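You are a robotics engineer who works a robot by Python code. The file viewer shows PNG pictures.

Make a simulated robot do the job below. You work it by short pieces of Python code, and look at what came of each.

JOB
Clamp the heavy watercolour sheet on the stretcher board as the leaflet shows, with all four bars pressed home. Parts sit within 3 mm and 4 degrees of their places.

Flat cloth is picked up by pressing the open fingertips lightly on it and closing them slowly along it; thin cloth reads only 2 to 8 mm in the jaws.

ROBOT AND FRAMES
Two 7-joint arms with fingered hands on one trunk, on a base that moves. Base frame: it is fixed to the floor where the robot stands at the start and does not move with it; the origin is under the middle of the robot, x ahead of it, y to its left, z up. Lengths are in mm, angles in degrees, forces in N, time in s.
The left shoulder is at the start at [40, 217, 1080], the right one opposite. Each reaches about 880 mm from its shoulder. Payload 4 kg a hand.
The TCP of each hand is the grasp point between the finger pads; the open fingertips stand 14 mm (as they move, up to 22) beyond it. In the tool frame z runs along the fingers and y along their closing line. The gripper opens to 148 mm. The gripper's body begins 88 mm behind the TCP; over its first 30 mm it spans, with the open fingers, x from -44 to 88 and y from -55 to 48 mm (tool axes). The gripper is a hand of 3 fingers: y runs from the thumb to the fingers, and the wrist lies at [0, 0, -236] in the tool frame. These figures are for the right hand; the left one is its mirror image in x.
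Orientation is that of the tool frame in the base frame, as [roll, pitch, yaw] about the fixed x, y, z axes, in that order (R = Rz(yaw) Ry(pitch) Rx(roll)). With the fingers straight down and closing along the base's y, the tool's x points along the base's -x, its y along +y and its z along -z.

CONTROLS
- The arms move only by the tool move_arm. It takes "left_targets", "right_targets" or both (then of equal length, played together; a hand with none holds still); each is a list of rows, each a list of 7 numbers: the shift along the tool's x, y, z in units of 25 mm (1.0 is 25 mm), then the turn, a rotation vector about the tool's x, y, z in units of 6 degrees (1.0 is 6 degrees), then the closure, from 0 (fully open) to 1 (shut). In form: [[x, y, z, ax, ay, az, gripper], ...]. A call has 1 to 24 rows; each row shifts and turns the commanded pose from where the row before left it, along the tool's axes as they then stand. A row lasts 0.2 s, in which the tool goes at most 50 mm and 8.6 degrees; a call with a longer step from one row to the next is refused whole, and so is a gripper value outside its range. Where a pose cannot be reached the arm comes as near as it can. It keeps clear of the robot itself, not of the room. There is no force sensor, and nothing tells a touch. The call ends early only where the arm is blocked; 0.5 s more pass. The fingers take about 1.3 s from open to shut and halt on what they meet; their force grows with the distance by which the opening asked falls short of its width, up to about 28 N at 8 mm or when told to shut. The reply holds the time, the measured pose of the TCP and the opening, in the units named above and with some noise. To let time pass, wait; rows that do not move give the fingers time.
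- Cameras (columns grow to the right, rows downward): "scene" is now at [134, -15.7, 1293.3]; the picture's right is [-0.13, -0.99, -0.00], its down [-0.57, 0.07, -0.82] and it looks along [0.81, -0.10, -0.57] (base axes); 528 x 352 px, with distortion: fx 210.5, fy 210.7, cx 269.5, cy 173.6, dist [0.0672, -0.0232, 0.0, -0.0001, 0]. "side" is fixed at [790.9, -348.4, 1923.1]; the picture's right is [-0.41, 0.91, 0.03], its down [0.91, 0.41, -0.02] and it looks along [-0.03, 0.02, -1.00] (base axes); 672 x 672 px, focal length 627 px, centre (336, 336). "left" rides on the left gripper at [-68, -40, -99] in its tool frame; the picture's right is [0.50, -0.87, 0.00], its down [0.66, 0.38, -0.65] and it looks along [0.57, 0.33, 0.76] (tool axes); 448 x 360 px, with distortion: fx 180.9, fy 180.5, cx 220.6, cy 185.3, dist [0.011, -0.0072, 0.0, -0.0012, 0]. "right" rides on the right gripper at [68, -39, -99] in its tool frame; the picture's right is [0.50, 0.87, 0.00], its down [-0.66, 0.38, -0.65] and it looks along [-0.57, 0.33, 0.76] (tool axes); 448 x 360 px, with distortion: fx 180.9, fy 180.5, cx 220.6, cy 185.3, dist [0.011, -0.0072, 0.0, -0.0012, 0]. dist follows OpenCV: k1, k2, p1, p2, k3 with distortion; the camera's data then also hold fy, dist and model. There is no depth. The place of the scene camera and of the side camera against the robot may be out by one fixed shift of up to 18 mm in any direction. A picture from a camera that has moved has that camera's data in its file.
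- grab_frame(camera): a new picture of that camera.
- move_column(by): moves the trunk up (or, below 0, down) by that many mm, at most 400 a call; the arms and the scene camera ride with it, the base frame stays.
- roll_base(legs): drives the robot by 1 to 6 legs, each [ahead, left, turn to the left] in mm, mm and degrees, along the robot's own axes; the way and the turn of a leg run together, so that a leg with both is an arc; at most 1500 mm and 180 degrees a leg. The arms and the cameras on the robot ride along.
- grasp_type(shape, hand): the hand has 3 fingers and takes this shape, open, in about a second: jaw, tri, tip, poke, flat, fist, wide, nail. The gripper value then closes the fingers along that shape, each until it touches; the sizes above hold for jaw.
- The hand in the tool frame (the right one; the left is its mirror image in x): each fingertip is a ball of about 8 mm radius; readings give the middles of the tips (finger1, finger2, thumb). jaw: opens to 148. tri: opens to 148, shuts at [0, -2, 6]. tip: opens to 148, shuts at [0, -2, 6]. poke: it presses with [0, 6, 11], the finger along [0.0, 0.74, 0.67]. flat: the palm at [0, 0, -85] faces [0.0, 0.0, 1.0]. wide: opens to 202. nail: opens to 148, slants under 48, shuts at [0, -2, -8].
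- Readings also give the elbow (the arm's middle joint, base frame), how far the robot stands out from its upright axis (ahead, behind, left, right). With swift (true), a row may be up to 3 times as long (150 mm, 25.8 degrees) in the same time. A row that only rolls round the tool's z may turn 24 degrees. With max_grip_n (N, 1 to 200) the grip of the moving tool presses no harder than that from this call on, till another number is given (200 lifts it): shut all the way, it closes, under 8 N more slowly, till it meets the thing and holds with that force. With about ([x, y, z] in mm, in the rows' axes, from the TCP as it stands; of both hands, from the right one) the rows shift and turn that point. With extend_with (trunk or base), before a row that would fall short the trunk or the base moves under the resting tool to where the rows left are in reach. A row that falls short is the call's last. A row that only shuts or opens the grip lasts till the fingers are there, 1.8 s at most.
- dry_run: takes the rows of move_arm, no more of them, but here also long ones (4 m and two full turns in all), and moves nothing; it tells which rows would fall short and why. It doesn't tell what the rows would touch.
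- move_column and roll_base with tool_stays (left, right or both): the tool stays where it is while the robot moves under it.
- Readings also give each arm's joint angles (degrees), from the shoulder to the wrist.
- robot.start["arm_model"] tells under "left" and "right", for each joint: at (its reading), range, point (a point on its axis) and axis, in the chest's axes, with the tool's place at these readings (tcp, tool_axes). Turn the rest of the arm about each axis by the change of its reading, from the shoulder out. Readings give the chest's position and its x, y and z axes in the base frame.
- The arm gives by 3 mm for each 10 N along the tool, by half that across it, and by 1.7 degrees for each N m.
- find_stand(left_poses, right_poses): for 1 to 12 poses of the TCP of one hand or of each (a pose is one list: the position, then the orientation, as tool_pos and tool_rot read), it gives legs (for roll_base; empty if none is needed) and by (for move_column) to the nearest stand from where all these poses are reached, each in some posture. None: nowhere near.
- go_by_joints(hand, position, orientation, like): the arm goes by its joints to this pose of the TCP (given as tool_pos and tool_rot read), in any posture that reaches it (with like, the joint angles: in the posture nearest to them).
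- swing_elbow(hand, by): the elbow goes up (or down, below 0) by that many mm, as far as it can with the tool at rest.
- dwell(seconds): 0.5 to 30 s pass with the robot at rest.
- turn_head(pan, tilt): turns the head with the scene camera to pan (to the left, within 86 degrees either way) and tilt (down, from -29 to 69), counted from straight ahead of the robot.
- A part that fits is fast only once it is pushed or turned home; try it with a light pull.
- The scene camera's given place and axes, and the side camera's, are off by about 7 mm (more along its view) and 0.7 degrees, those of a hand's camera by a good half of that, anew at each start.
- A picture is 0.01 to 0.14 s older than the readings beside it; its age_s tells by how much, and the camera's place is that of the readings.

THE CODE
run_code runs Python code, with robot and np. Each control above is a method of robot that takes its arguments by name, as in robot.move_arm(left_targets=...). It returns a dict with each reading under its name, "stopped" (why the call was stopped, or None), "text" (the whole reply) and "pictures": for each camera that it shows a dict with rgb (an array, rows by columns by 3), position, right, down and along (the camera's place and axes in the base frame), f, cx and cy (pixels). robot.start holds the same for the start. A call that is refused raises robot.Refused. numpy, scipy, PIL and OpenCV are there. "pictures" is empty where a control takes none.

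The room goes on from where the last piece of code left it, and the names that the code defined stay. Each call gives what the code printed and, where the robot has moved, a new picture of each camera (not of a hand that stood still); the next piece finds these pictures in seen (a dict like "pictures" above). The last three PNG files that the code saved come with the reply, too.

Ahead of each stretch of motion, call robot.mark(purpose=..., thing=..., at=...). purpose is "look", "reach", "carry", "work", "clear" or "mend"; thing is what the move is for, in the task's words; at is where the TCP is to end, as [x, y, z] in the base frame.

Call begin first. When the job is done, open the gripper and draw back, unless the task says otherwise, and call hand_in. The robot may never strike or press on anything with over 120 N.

Request:
begin()

```text
The code runs in /workdir/runs/start0.
time: 0.0
left_tool_pos: [517.2, 179.8, 1090.3]
left_tool_rot: [180.0, -0.2, 180.0]
left_width: 147.8
left_shape: jaw
left_fingertips: [[-71.4, 40.8, 5.8], [71.3, 41.3, 5.4], [0.1, -82.2, 5.6]]
left_joint angles: [123.4, 29.8, -100.1, 80.0, -108.0, 127.1, -84.7]
left_elbow: [321.8, 372.2, 1257.3]
right_tool_pos: [410.4, -560.7, 966.6]
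right_tool_rot: [179.9, -0.1, 179.9]
right_width: 148.1
right_shape: jaw
right_fingertips: [[71.0, 41.3, 5.8], [-71.2, 40.9, 5.0], [0.0, -81.7, 6.0]]
right_joint angles: [-29.3, 108.6, 32.4, 85.6, -111.4, 113.4, 58.3]
right_elbow: [127.1, -558.2, 1183.1]
trunk travel left (down, up): [-250.0, 256.0]
robot x, y, heading: [0.5, -1.9, 0.1]
stands out: [611.0, 276.0, 444.0, 652.0]
chest position: [3.2, -0.7, 1079.3]
chest axes: [[1.0, 0.0, -0.0039], [0.0, 1.0, 0.0014], [0.0039, -0.0014, 1.0]]
head pan, tilt: [-7.3, 34.6]
at 0 s; pictures: scene, right, left, side
```

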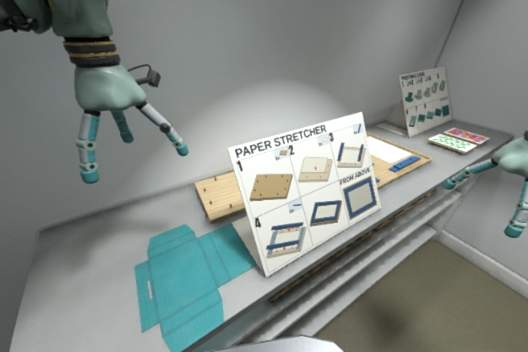

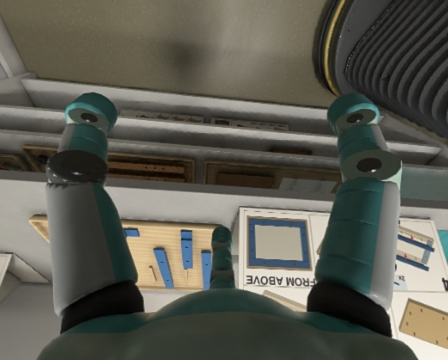

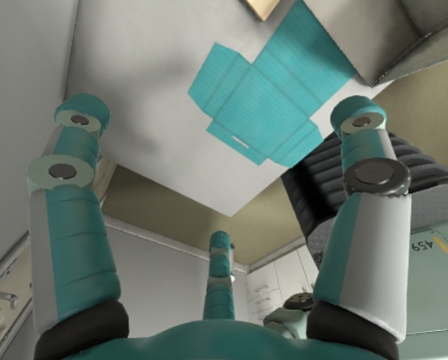

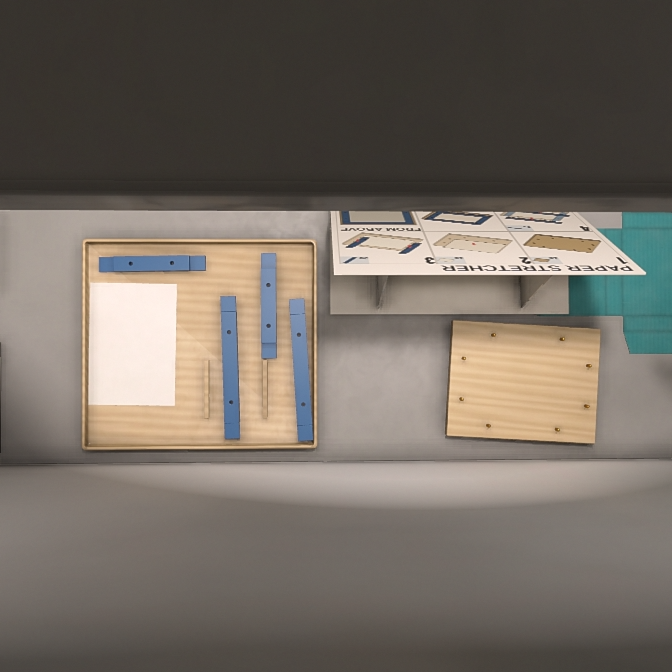

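```python
from PIL import Image
import cv2, json
print(robot.start.keys())
for k,v in robot.start.items():
    if k not in('pictures','text'): print(k, v)
for k,p in robot.start['pictures'].items():
    print(k,{a:b for a,b in p.items() if a!='rgb'})
def save(rgb,name,box=None,s=4):
    im=Image.fromarray(np.asarray(rgb).astype(np.uint8))
    if box: im=im.crop(box)
    im=im.resize((int(im.width*s),int(im.height*s)),Image.LANCZOS); im.save(name)
P=robot.start['pictures']
save(P['scene']['rgb'],'a.png',(215,100,405,290),6)
save(P['side']['rgb'],'b.png',(70,220,340,470),4)
save(P['side']['rgb'],'c.png',(320,200,672,470),3.5)
```

```text
dict_keys(['stopped', 'text', 'time', 'left_tool_pos', 'left_tool_rot', 'left_width', 'left_shape', 'left_fingertips', 'left_joint angles', 'left_elbow', 'right_tool_pos', 'right_tool_rot', 'right_width', 'right_shape', 'right_fingertips', 'right_joint angles', 'right_elbow', 'trunk travel left (down, up)', 'robot x, y, heading', 'stands out', 'chest position', 'chest axes', 'head pan, tilt', 'pictures', 'arm_model'])
stopped None
time 0.0
left_tool_pos [517.2, 179.8, 1090.3]
left_tool_rot [180.0, -0.2, 180.0]
left_width 147.8
left_shape jaw
left_fingertips [[-71.4, 40.8, 5.8], [71.3, 41.3, 5.4], [0.1, -82.2, 5.6]]
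left_joint angles [123.4, 29.8, -100.1, 80.0, -108.0, 127.1, -84.7]
left_elbow [321.8, 372.2, 1257.3]
right_tool_pos [410.4, -560.7, 966.6]
right_tool_rot [179.9, -0.1, 179.9]
right_width 148.1
right_shape jaw
right_fingertips [[71.0, 41.3, 5.8], [-71.2, 40.9, 5.0], [0.0, -81.7, 6.0]]
right_joint angles [-29.3, 108.6, 32.4, 85.6, -111.4, 113.4, 58.3]
right_elbow [127.1, -558.2, 1183.1]
trunk travel left (down, up) [-250.0, 256.0]
robot x, y, heading [0.5, -1.9, 0.1]
stands out [611.0, 276.0, 444.0, 652.0]
chest position [3.2, -0.7, 1079.3]
chest axes [[1.0, 0.0, -0.0039], [0.0, 1.0, 0.0014], [0.0039, -0.0014, 1.0]]
head pan, tilt [-7.3, 34.6]
arm_model {'left': {'at': [123.4, 29.79, -100.08, 79.96, -107.97, 127.1, -84.69], 'range': [[-66.0, 170.0], [-23.0, 147.0], [-147.0, 147.0], [2.0, 144.0], [-164.0, 164.0], [-164.0, 164.0], [-172.0, 172.0]], 'point': [[35.8, 148.0, 0.8], [35.8, 218.1, 0.7], [114.9, 272.6, 53.2], [314.8, 374.1, 179.7], [388.9, 326.3, 211.7], [506.5, 183.8, 251.0], [506.9, 183.7, 196.0]], 'axis': [[0.0, -1.0, 0.0014], [-0.5537, 0.0012, 0.8327], [-0.7226, -0.4975, -0.4798], [0.4728, 0.1507, -0.8682], [-0.6226, 0.7544, -0.2081], [0.076, 0.8633, 0.4989], [-0.0069, 0.0021, 1.0]], 'slides': [False, False, False, False, False, False, False], 'tcp': [508.1, 183.3, 15.4], 'tool_axes': [[-1.0, -0.0007, -0.0069], [-0.0007, 1.0, -0.0021], [0.0069, -0.0021, -1.0]]}, 'right': {'at': [-29.34, 108.57, 32.44, 85.59, -111.38, 113.41, 58.34], 'range': [[-66.0, 170.0], [-23.0, 147.0], [-147.0, 147.0], [2.0, 144.0], [-164.0, 164.0], [-164.0, 164.0], [-172.0, 172.0]], 'point': [[35.8, -144.9, 1.2], [35.8, -215.0, 1.3], [52.7, -318.8, 31.9], [121.9, -556.0, 104.4], [212.6, -576.1, 117.5], [400.3, -557.7, 127.8], [400.7, -557.8, 72.8]], 'axis': [[0.0, -1.0, 0.0014], [-0.8736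, 0.0007, 0.4866], [0.1549, -0.9476, 0.2795], [-0.0793, 0.2701, 0.9596], [0.9937, 0.0974, 0.0547], [0.4586, 0.7359, -0.4982], [0.0072, -0.0018, -1.0]], 'slides': [False, False, False, False, False, False, False], 'tcp': [402.0, -558.1, -107.8], 'tool_axes': [[-1.0, 0.0007, -0.0072], [0.0007, 1.0, -0.0018], [0.0072, -0.0018, -1.0]]}}
scene {'position': array([ 134. ,  -15.7, 1293.3]), 'right': array([-1.263e-01, -9.920e-01, -9.000e-04]), 'down': array([-0.5664,  0.0729, -0.8209]), 'along': array([ 0.8144, -0.1032, -0.5711]), 'f': 210.5, 'cx': 269.5, 'cy': 173.6, 'fy': 210.7, 'dist': array([ 0.0672, -0.0232,  0.    , -0.0001,  0.    ]), 'model': 'radial', 'age_s': 0.108}
right {'position': array([ 342.3, -599.8, 1065.6]), 'right': array([-0.4992,  0.8665,  0.0012]), 'down': array([0.6565, 0.3773, 0.6532]), 'along': array([ 0.5655,  0.3269, -0.7572]), 'f': 180.9, 'cx': 220.6, 'cy': 185.3, 'fy': 180.5, 'dist': array([ 0.011 , -0.0072,  0.    , -0.0012,  0.    ]), 'model': 'radial', 'age_s': 0.125}
left {'position': array([ 586.1,  139.2, 1189.7]), 'right': array([-0.5   , -0.866 ,  0.0012]), 'down': array([-0.6541,  0.3785,  0.6549]), 'along': array([-0.5675,  0.3267, -0.7557]), 'f': 180.9, 'cx': 220.6, 'cy': 185.3, 'fy': 180.5, 'dist': array([ 0.011 , -0.0072,  0.    , -0.0012,  0.    ]), 'model': 'radial', 'age_s': 0.117}
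side {'position': array([ 790.9, -348.4, 1923.1]), 'right': array([-0.4142,  0.9097,  0.0297]), 'down': array([ 0.9096,  0.4149, -0.023 ]), 'along': array([-0.0333,  0.0175, -0.9993]), 'f': 627.2, 'cx': 336.0, 'cy': 336.0, 'age_s': 0.106}
at 0 s; pictures: a.png, b.png, c.png
```

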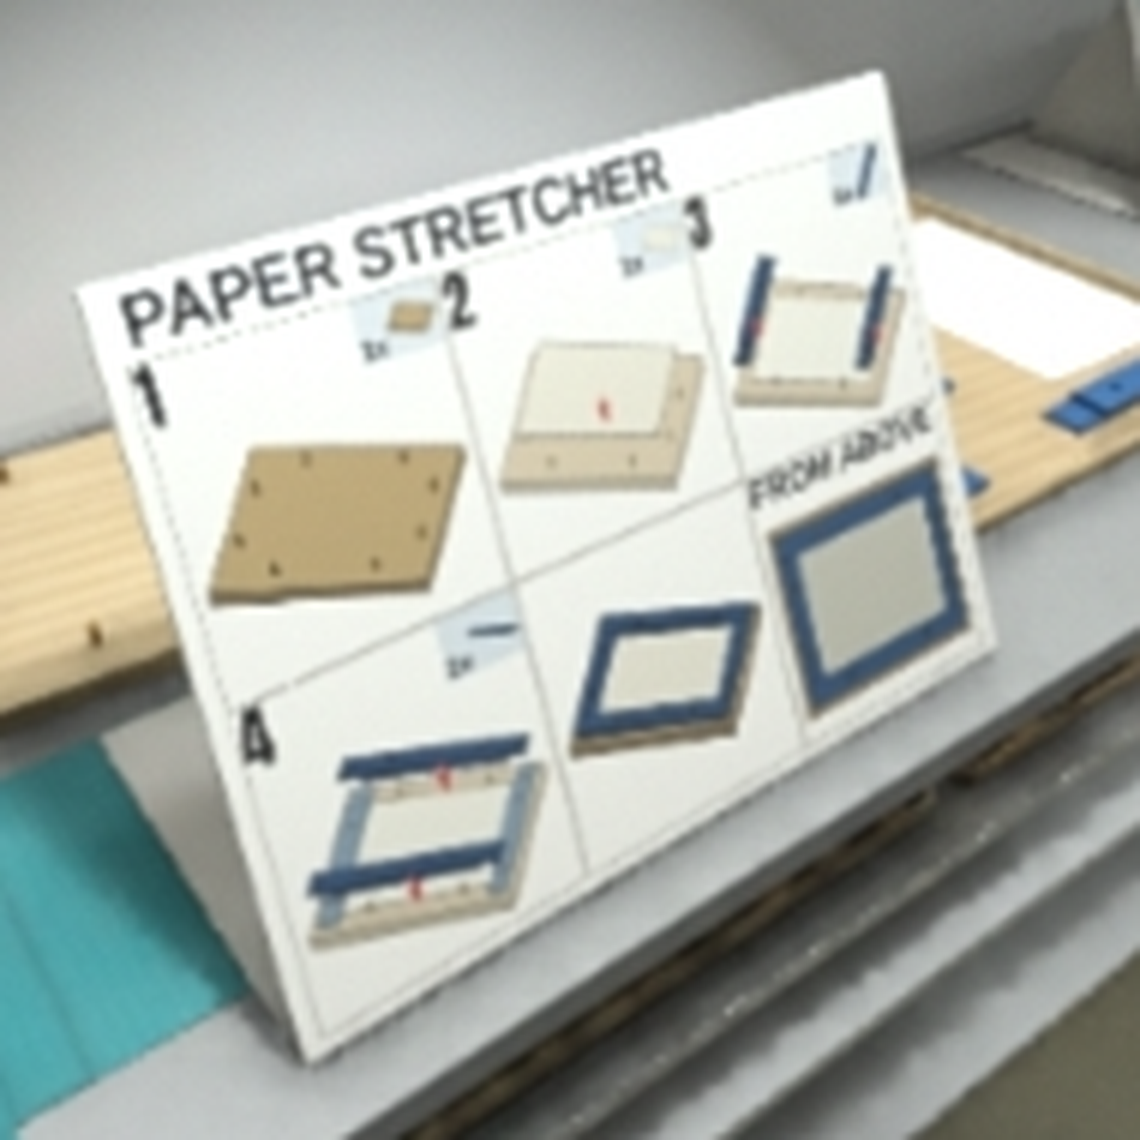

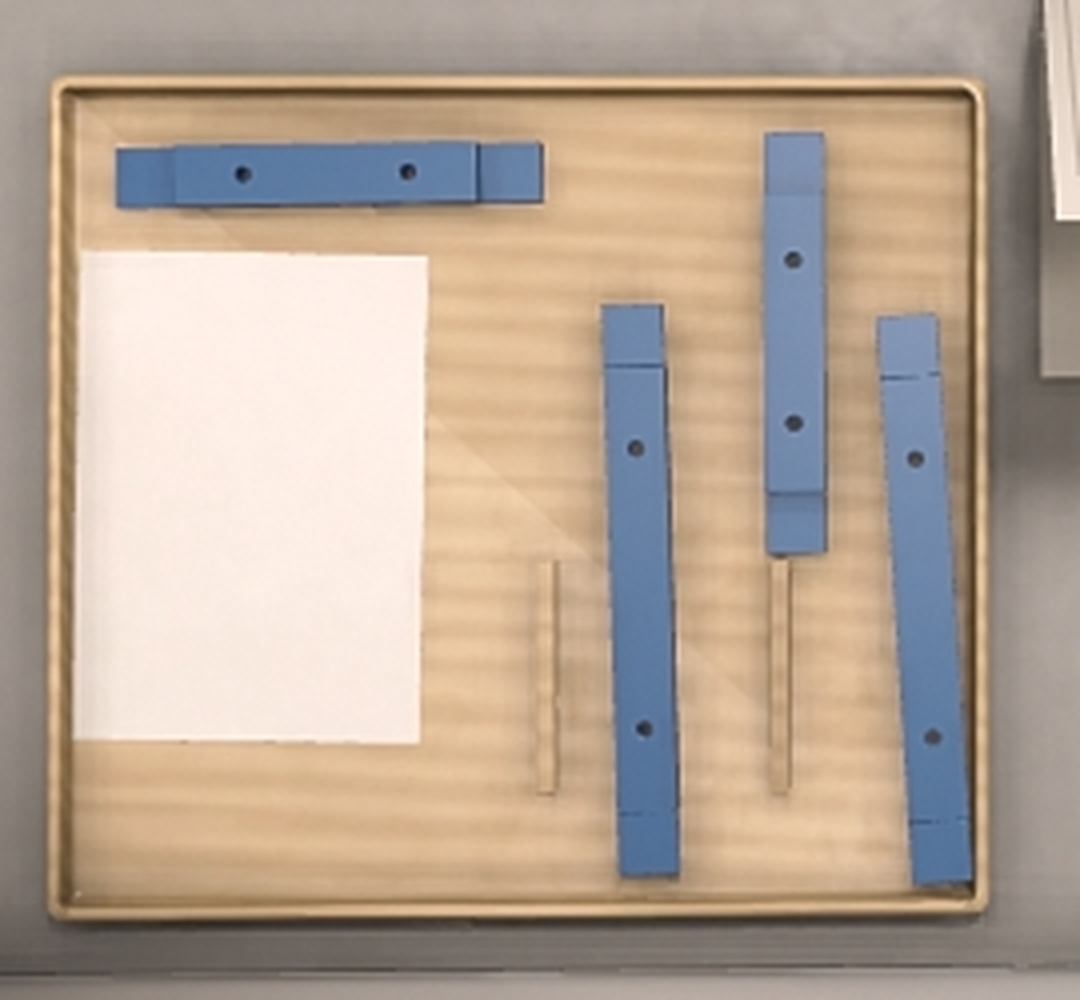

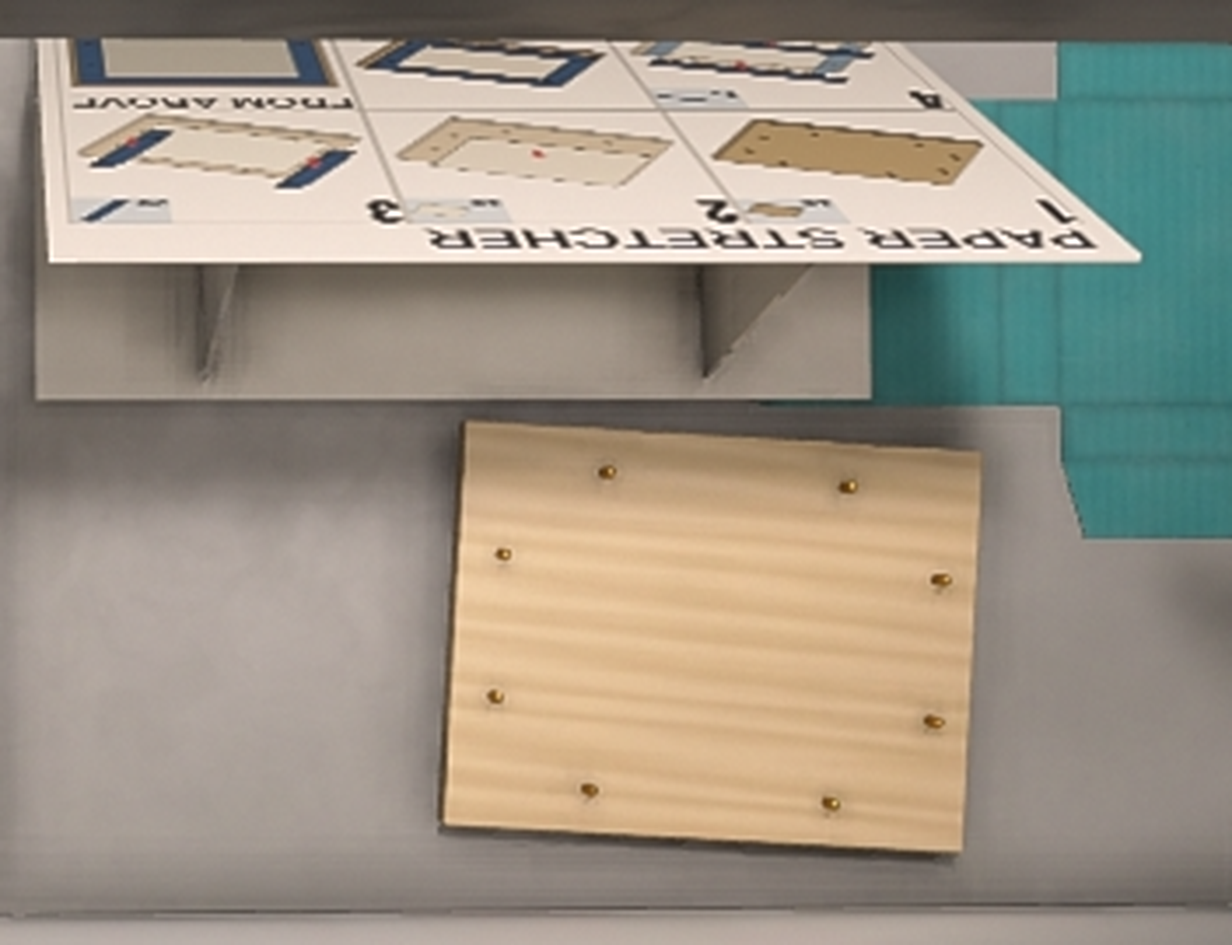

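```python
from scipy.spatial.transform import Rotation as Rot
def grab(cam,n=6):
    ps=[]
    for i in range(n):
        r=robot.grab_frame(camera=cam); ps.append(r['pictures'][cam])
    p=dict(ps[-1]); p['rgb']=np.mean([q['rgb'].astype(float) for q in ps],0)
    for k in ('position','right','down','along'): p[k]=np.mean([q[k] for q in ps],0)
    return p
def Kd(p):
    K=np.array([[p['f'],0,p['cx']],[0,p.get('fy',p['f']),p['cy']],[0,0,1.]]); d=np.array(p.get('dist',np.zeros(5)),float); return K,d
def Rc(p): return np.stack([p['right'],p['down'],p['along']],1)
def ray(p,uv):
    K,d=Kd(p); uv=np.array(uv,float).reshape(-1,1,2)
    n=cv2.undistortPointsIter(uv,K,d,None,None,(cv2.TERM_CRITERIA_COUNT|cv2.TERM_CRITERIA_EPS,50,1e-9)).reshape(-1,2)
    v=np.c_[n,np.ones(len(n))]@Rc(p).T
    return v/np.linalg.norm(v,axis=1,keepdims=True)
def onz(p,uv,z):
    v=ray(p,uv); t=(z-p['position'][2])/v[:,2]; return p['position']+v*t[:,None]
def proj(p,X):
    K,d=Kd(p); X=np.array(X,float).reshape(-1,3); c=(X-p['position'])@Rc(p)
    return cv2.projectPoints(c,np.zeros(3),np.zeros(3),K,d)[0].reshape(-1,2)
def tri(obs):
    A=np.zeros((3,3));b=np.zeros(3);L=[]
    for p,uv in obs:
        v=ray(p,uv)[0];M=np.eye(3)-np.outer(v,v);A+=M;b+=M@p['position'];L.append((M,p['position']))
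    X=np.linalg.solve(A,b); return X,[round(float(np.linalg.norm(M@(X-o))),1) for M,o in L]
np.set_printoptions(precision=1,suppress=True,linewidth=150)
S0=grab('side',8); C0=grab('scene',8); R0=grab('right',8); L0=grab('left',4)
print(robot.grab_frame(camera='side')['text'])
save(C0['rgb'],'a.png',(330,60,528,230),6)
save(R0['rgb'],'b.png',(0,170,448,360),3.4)
save(S0['rgb'],'c.png',None,2)
```

```text
taken
at 0 s; pictures: a.png, b.png, c.png
```

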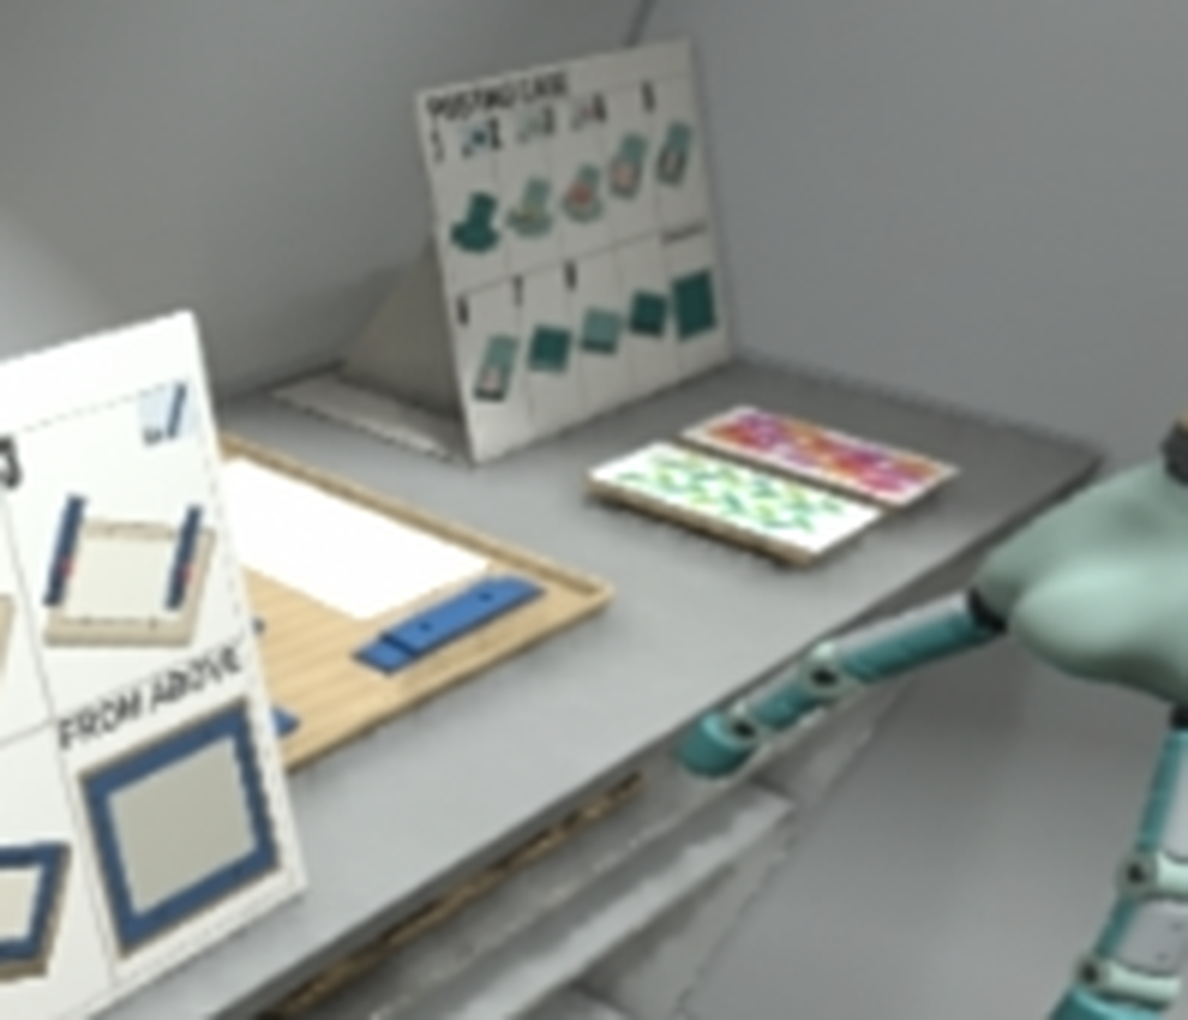

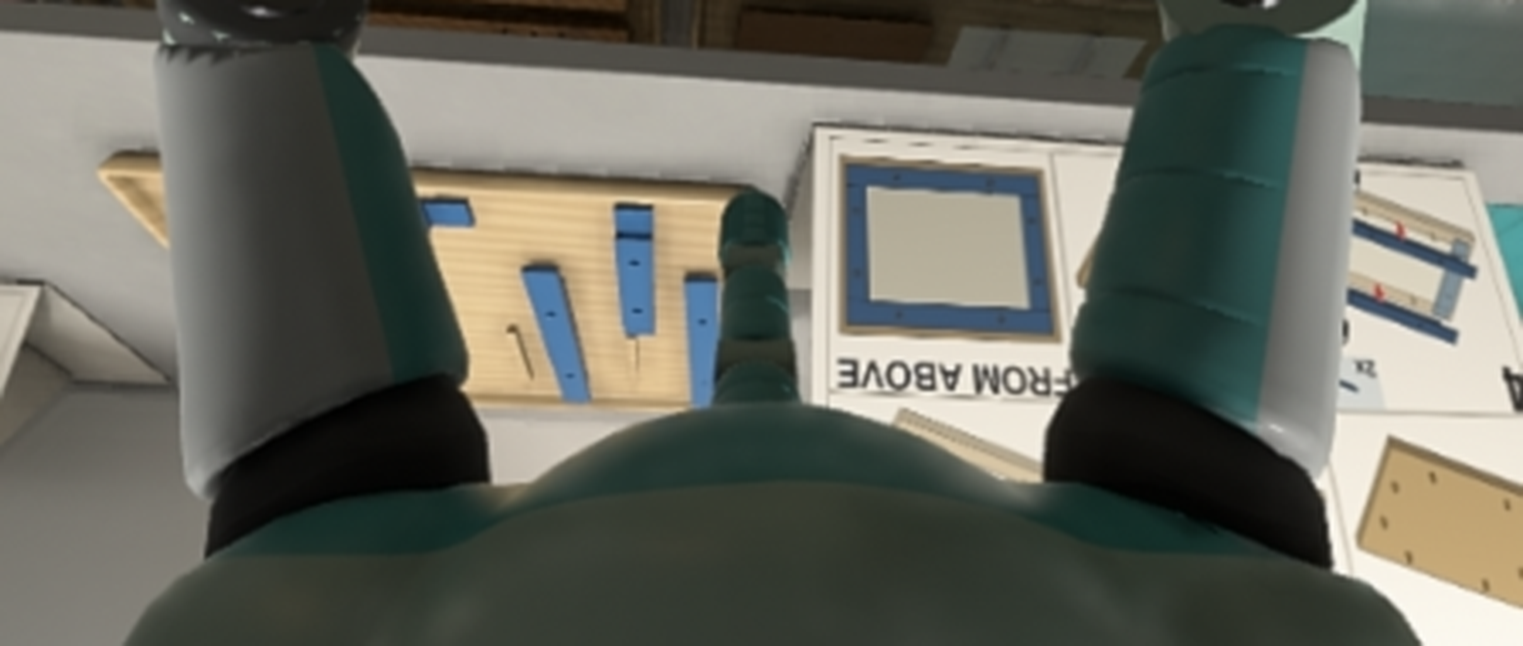

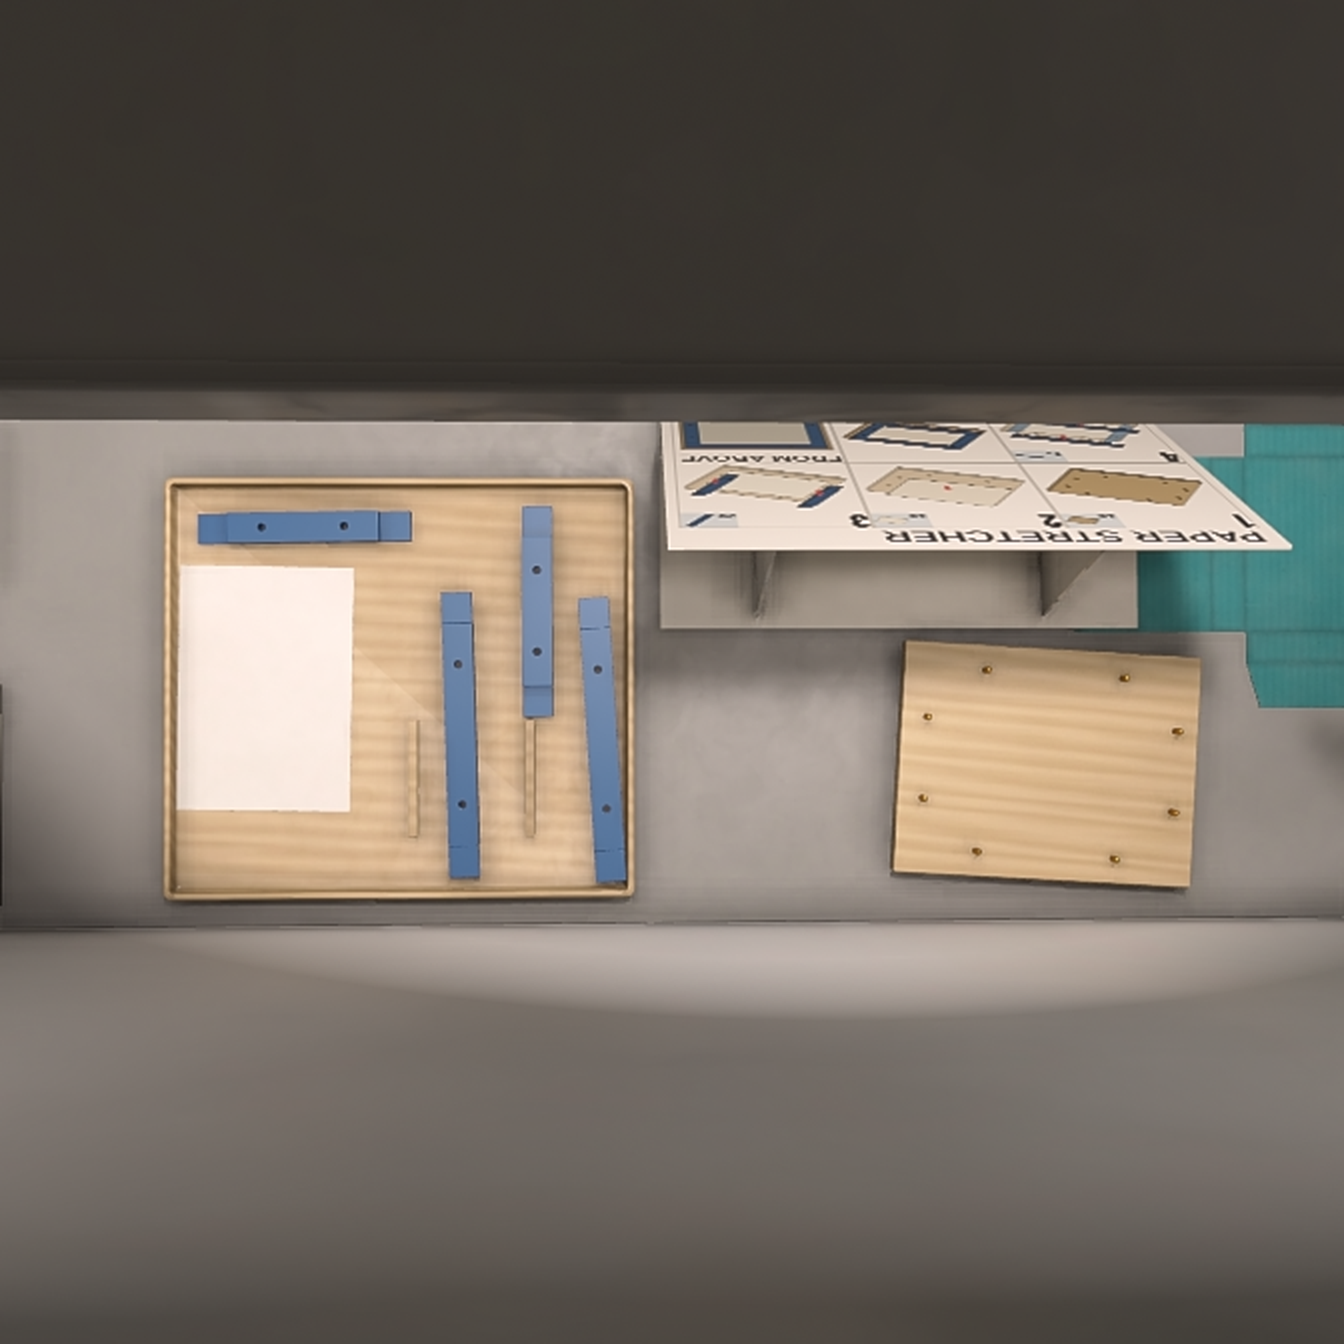

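```python
U=np.array([-0.4142,0.9102,0]);V=np.array([0.9102,0.4142,0])
def uvz(X): X=np.array(X); return np.stack([X@U,X@V,X[...,2]],-1)
for nm,obs in dict(h1=[(C0,(401,164.8)),(S0,(172,263))],h2=[(C0,(411.2,159.5)),(S0,(130.75,263.5))],
  lf1=[(C0,(227.5,147.8)),(S0,(646,274))],lf2=[(C0,(361.7,111.7)),(S0,(333.5,274.5))],
  tray=[(C0,(330+610/6,60+592/6)),(S0,(82.5,239))],
  sheetc=[(C0,(330+358/6,60+617/6)),(S0,(177,284))],
  sb2a=[(R0,(633/3.4,170+262/3.4)),(S0,(70+793/4,220+260/4))],
  sb2b=[(R0,(637/3.4,170+310/3.4)),(S0,(70+793/4,220+423/4))],
  lb1=[(R0,(551/3.4,170+314/3.4)),(S0,(70+635/4,220+448/4))],
  peg=[(C0,(215+96/6,100+635/6)),(S0,(562.5,339))],
  ).items():
    X,e=tri(obs); print(nm,X,uvz(X),e)
save(C0['rgb'],'a.png',(120,140,300,352),5)
```

```text
h1 [ 765.6 -625.6  843.9] [-886.6  437.7  843.9] [13.5, 13.5]
h2 [ 795.8 -688.3  845.1] [-956.2  439.2  845.1] [13.6, 13.6]
lf1 [ 514.2   15.9 1094.5] [-198.5  474.6 1094.5] [4.4, 4.4]
lf2 [ 694.8 -362.2 1089.5] [-617.5  482.4 1089.5] [9.9, 9.9]
tray [ 794.  -778.2  843.3] [-1037.2   400.3   843.3] [16.5, 16.5]
sheetc [ 795.4 -603.   836.1] [-878.3  474.2  836.1] [15.3, 15.3]
sb2a [ 723.2 -473.6  835.2] [-730.6  462.1  835.2] [0.7, 0.7]
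sb2b [ 787.3 -443.7  834.7] [-729.9  532.8  834.7] [0.2, 0.2]
lb1 [ 825.1 -500.3  835.4] [-797.2  543.8  835.4] [0.5, 0.5]
peg [599.5  33.1 858.9] [-218.1  559.4  858.9] [6.7, 6.7]
at 0 s; pictures: a.png
```

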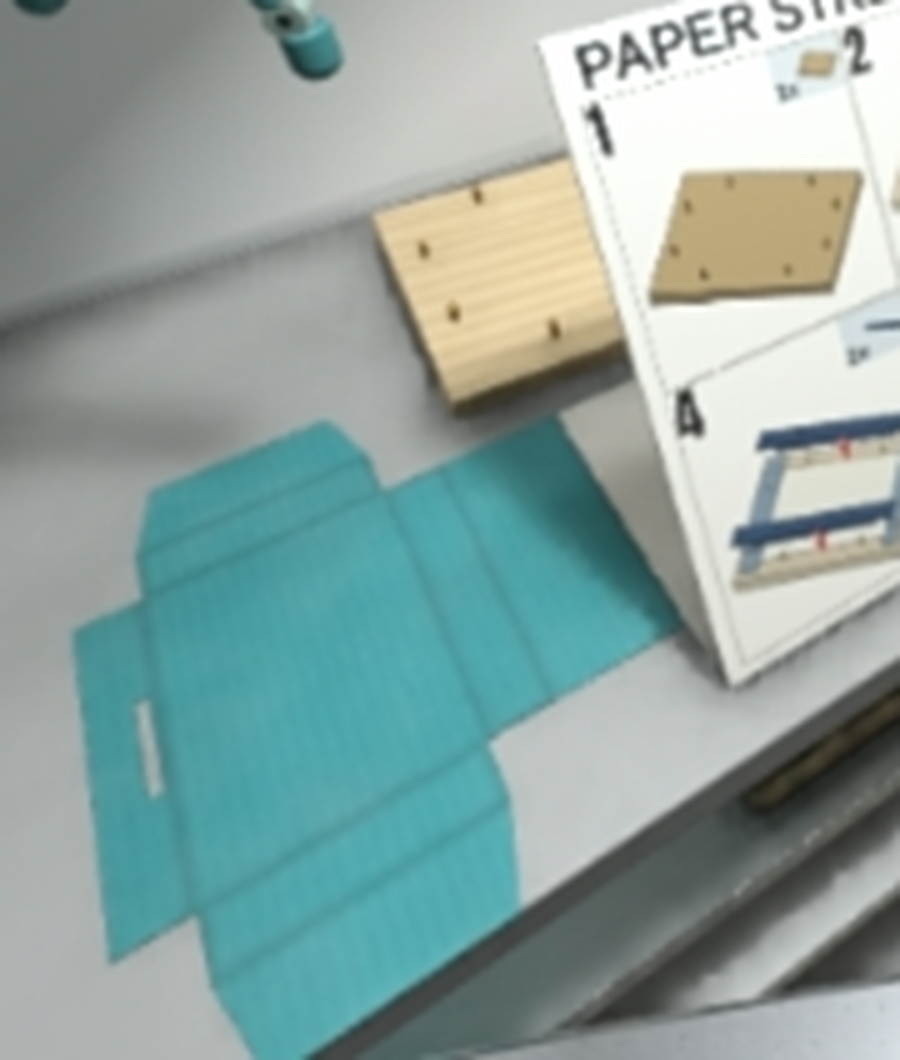

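```python
print('edge scene',uvz(onz(C0,[(120+310/5,140+1058/5),(120+899/5,140+657/5),(330+220/6,60+1015/6),(330+1100/6,60+455/6)],825)))
print('edge right',uvz(onz(R0,[(20/3.4,170+30/3.4),(600/3.4,170+65/3.4),(1100/3.4,170+108/3.4),(1500/3.4,170+132/3.4)],820)))
print('wall',uvz(onz(S0,[(50,463),(336,461),(640,459)],820)))
pegpx=np.array([(607,471),(848,486),(940,580),(933,721),(830,803),(589,790),(495,696),(503,553)])/3.5+[320,200]
pg=uvz(onz(S0,pegpx,845)); print(pg)
print(np.linalg.norm(pg[0]-pg[5]),np.linalg.norm(pg[1]-pg[4]),np.linalg.norm(pg[2]-pg[7]),np.linalg.norm(pg[3]-pg[6]),np.linalg.norm(pg[0]-pg[1]),np.linalg.norm(pg[2]-pg[3]))
bc=uvz(onz(S0,np.array([(466,421),(980,452),(962,852),(445,824)])/3.5+[320,200],836));print(bc,np.linalg.norm(bc-np.roll(bc,1,0),axis=1))
sc=uvz(onz(S0,np.array([(82,252),(428,257),(420,743),(75,738)])/4+[70,220],824));print(sc,np.linalg.norm(sc-np.roll(sc,1,0),axis=1))
hp=uvz(onz(S0,np.array([(243,174),(408,172),(793,260),(793,423),(635,448),(644,729),(915,459),(933,737)])/4+[70,220],835));print(hp,np.linalg.norm(hp[::2]-hp[1::2],axis=1))
print('leaflet base',uvz(onz(S0,[(330.5,314),(568.5,314)],822)),uvz(onz(R0,[(815/3.4,170+124/3.4),(1462/3.4,170+163/3.4)],822)))
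save(S0['rgb'],'a.png',(76,232,216,352),8)
save(S0['rgb'],'b.png',(76,340,216,460),8)
save(S0['rgb'],'c.png',(195,240,325,455),6)
```

```text
edge scene [[  -11.8   310.    825. ]
 [ -274.7   314.1   825. ]
 [ -511.2   314.7   825. ]
 [-1614.1   332.5   825. ]]
edge right [[-1037.7   294.2   820. ]
 [ -746.4   290.8   820. ]
 [ -463.7   297.3   820. ]
 [ -214.5   294.6   820. ]]
wall [[-1106.4   770.1   820. ]
 [ -611.9   769.2   820. ]
 [  -71.2   768.3   820. ]]
[[-339.7  548.   845. ]
 [-219.   555.3  845. ]
 [-173.2  602.   845. ]
 [-177.4  671.9  845. ]
 [-229.3  712.2  845. ]
 [-349.5  705.4  845. ]
 [-396.   659.   845. ]
 [-391.7  588.5  845. ]]
157.76563795238667 157.27520762836286 218.90313067361544 218.9986330940941 120.84888144890974 70.0130669496156
[[-407.9  522.9  836. ]
 [-148.3  538.   836. ]
 [-159.4  738.   836. ]
 [-419.2  723.1  836. ]] [200.5 259.9 200.3 260.2]
[[-1038.6   458.5   824. ]
 [ -889.4   460.2   824. ]
 [ -891.6   671.6   824. ]
 [-1039.7   669.1   824. ]] [210.6 149.2 211.4 148.1]
[[-966.4  425.8  835. ]
 [-895.8  424.6  835. ]
 [-729.9  462.1  835. ]
 [-729.7  532.8  835. ]
 [-797.7  543.7  835. ]
 [-793.3  664.8  835. ]
 [-676.9  548.4  835. ]
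 [-669.   668.6  835. ]] [ 70.6  70.7 121.2 120.5]
leaflet base [[-621.6  511.5  822. ]
 [-198.4  510.7  822. ]] [[-624.4  323.9  822. ]
 [-217.1  321.4  822. ]]
at 0 s; pictures: a.png, b.png, c.png
```

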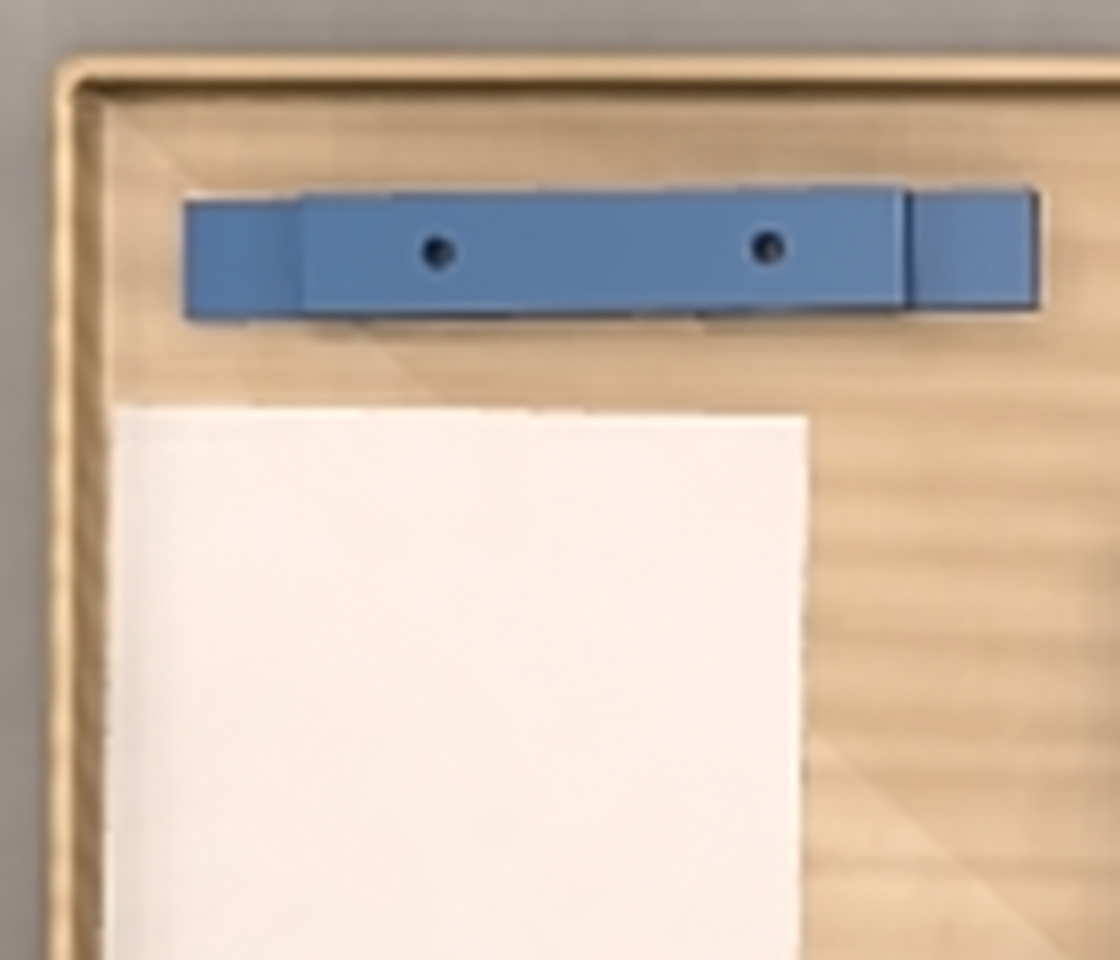

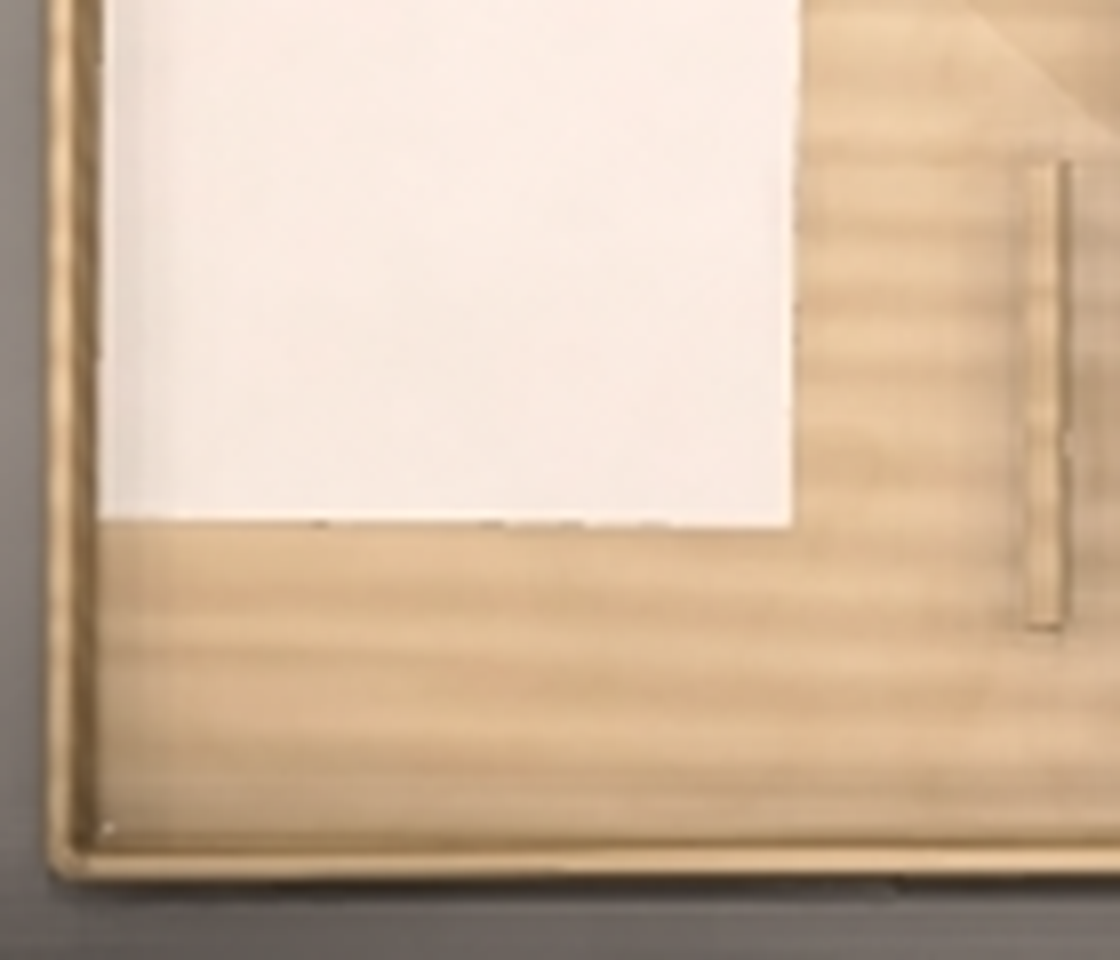

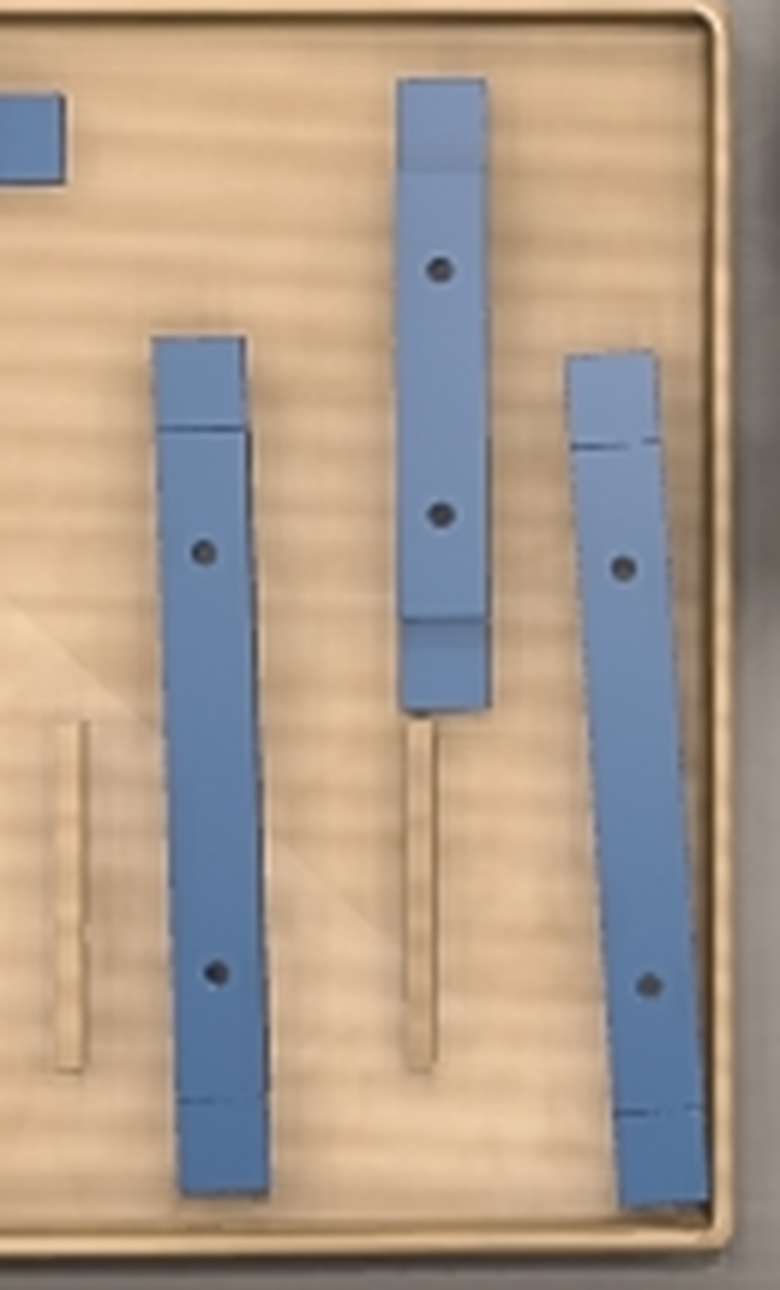

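```python
def mosaic(items,name,cols=3):
    ims=[]
    for rgb,box,s in items:
        im=Image.fromarray(np.clip(np.asarray(rgb),0,255).astype(np.uint8)).crop(box); ims.append(im.resize((int(im.width*s),int(im.height*s)),Image.BICUBIC))
    w=max(i.width for i in ims);h=max(i.height for i in ims);rows=(len(ims)+cols-1)//cols
    M=Image.new('RGB',(w*cols,h*rows))
    for k,i in enumerate(ims): M.paste(i,((k%cols)*w,(k//cols)*h))
    M.save(name)
g=lambda p,ga=0.7:255*(p['rgb']/255)**ga
mosaic([(g(L0),(40,85,120,200),5),(g(L0),(185,220,265,335),5),(g(L0),(325,85,405,200),5),(g(R0),(45,85,125,200),5),(g(R0),(185,215,265,330),5),(g(R0),(320,85,400,200),5)],'a.png')
save(g(C0,0.8),'b.png',(55,50,205,195),7)
save(R0['rgb'],'c.png',(235,200,325,290),10)
```

```text
at 0 s; pictures: a.png, b.png, c.png
```

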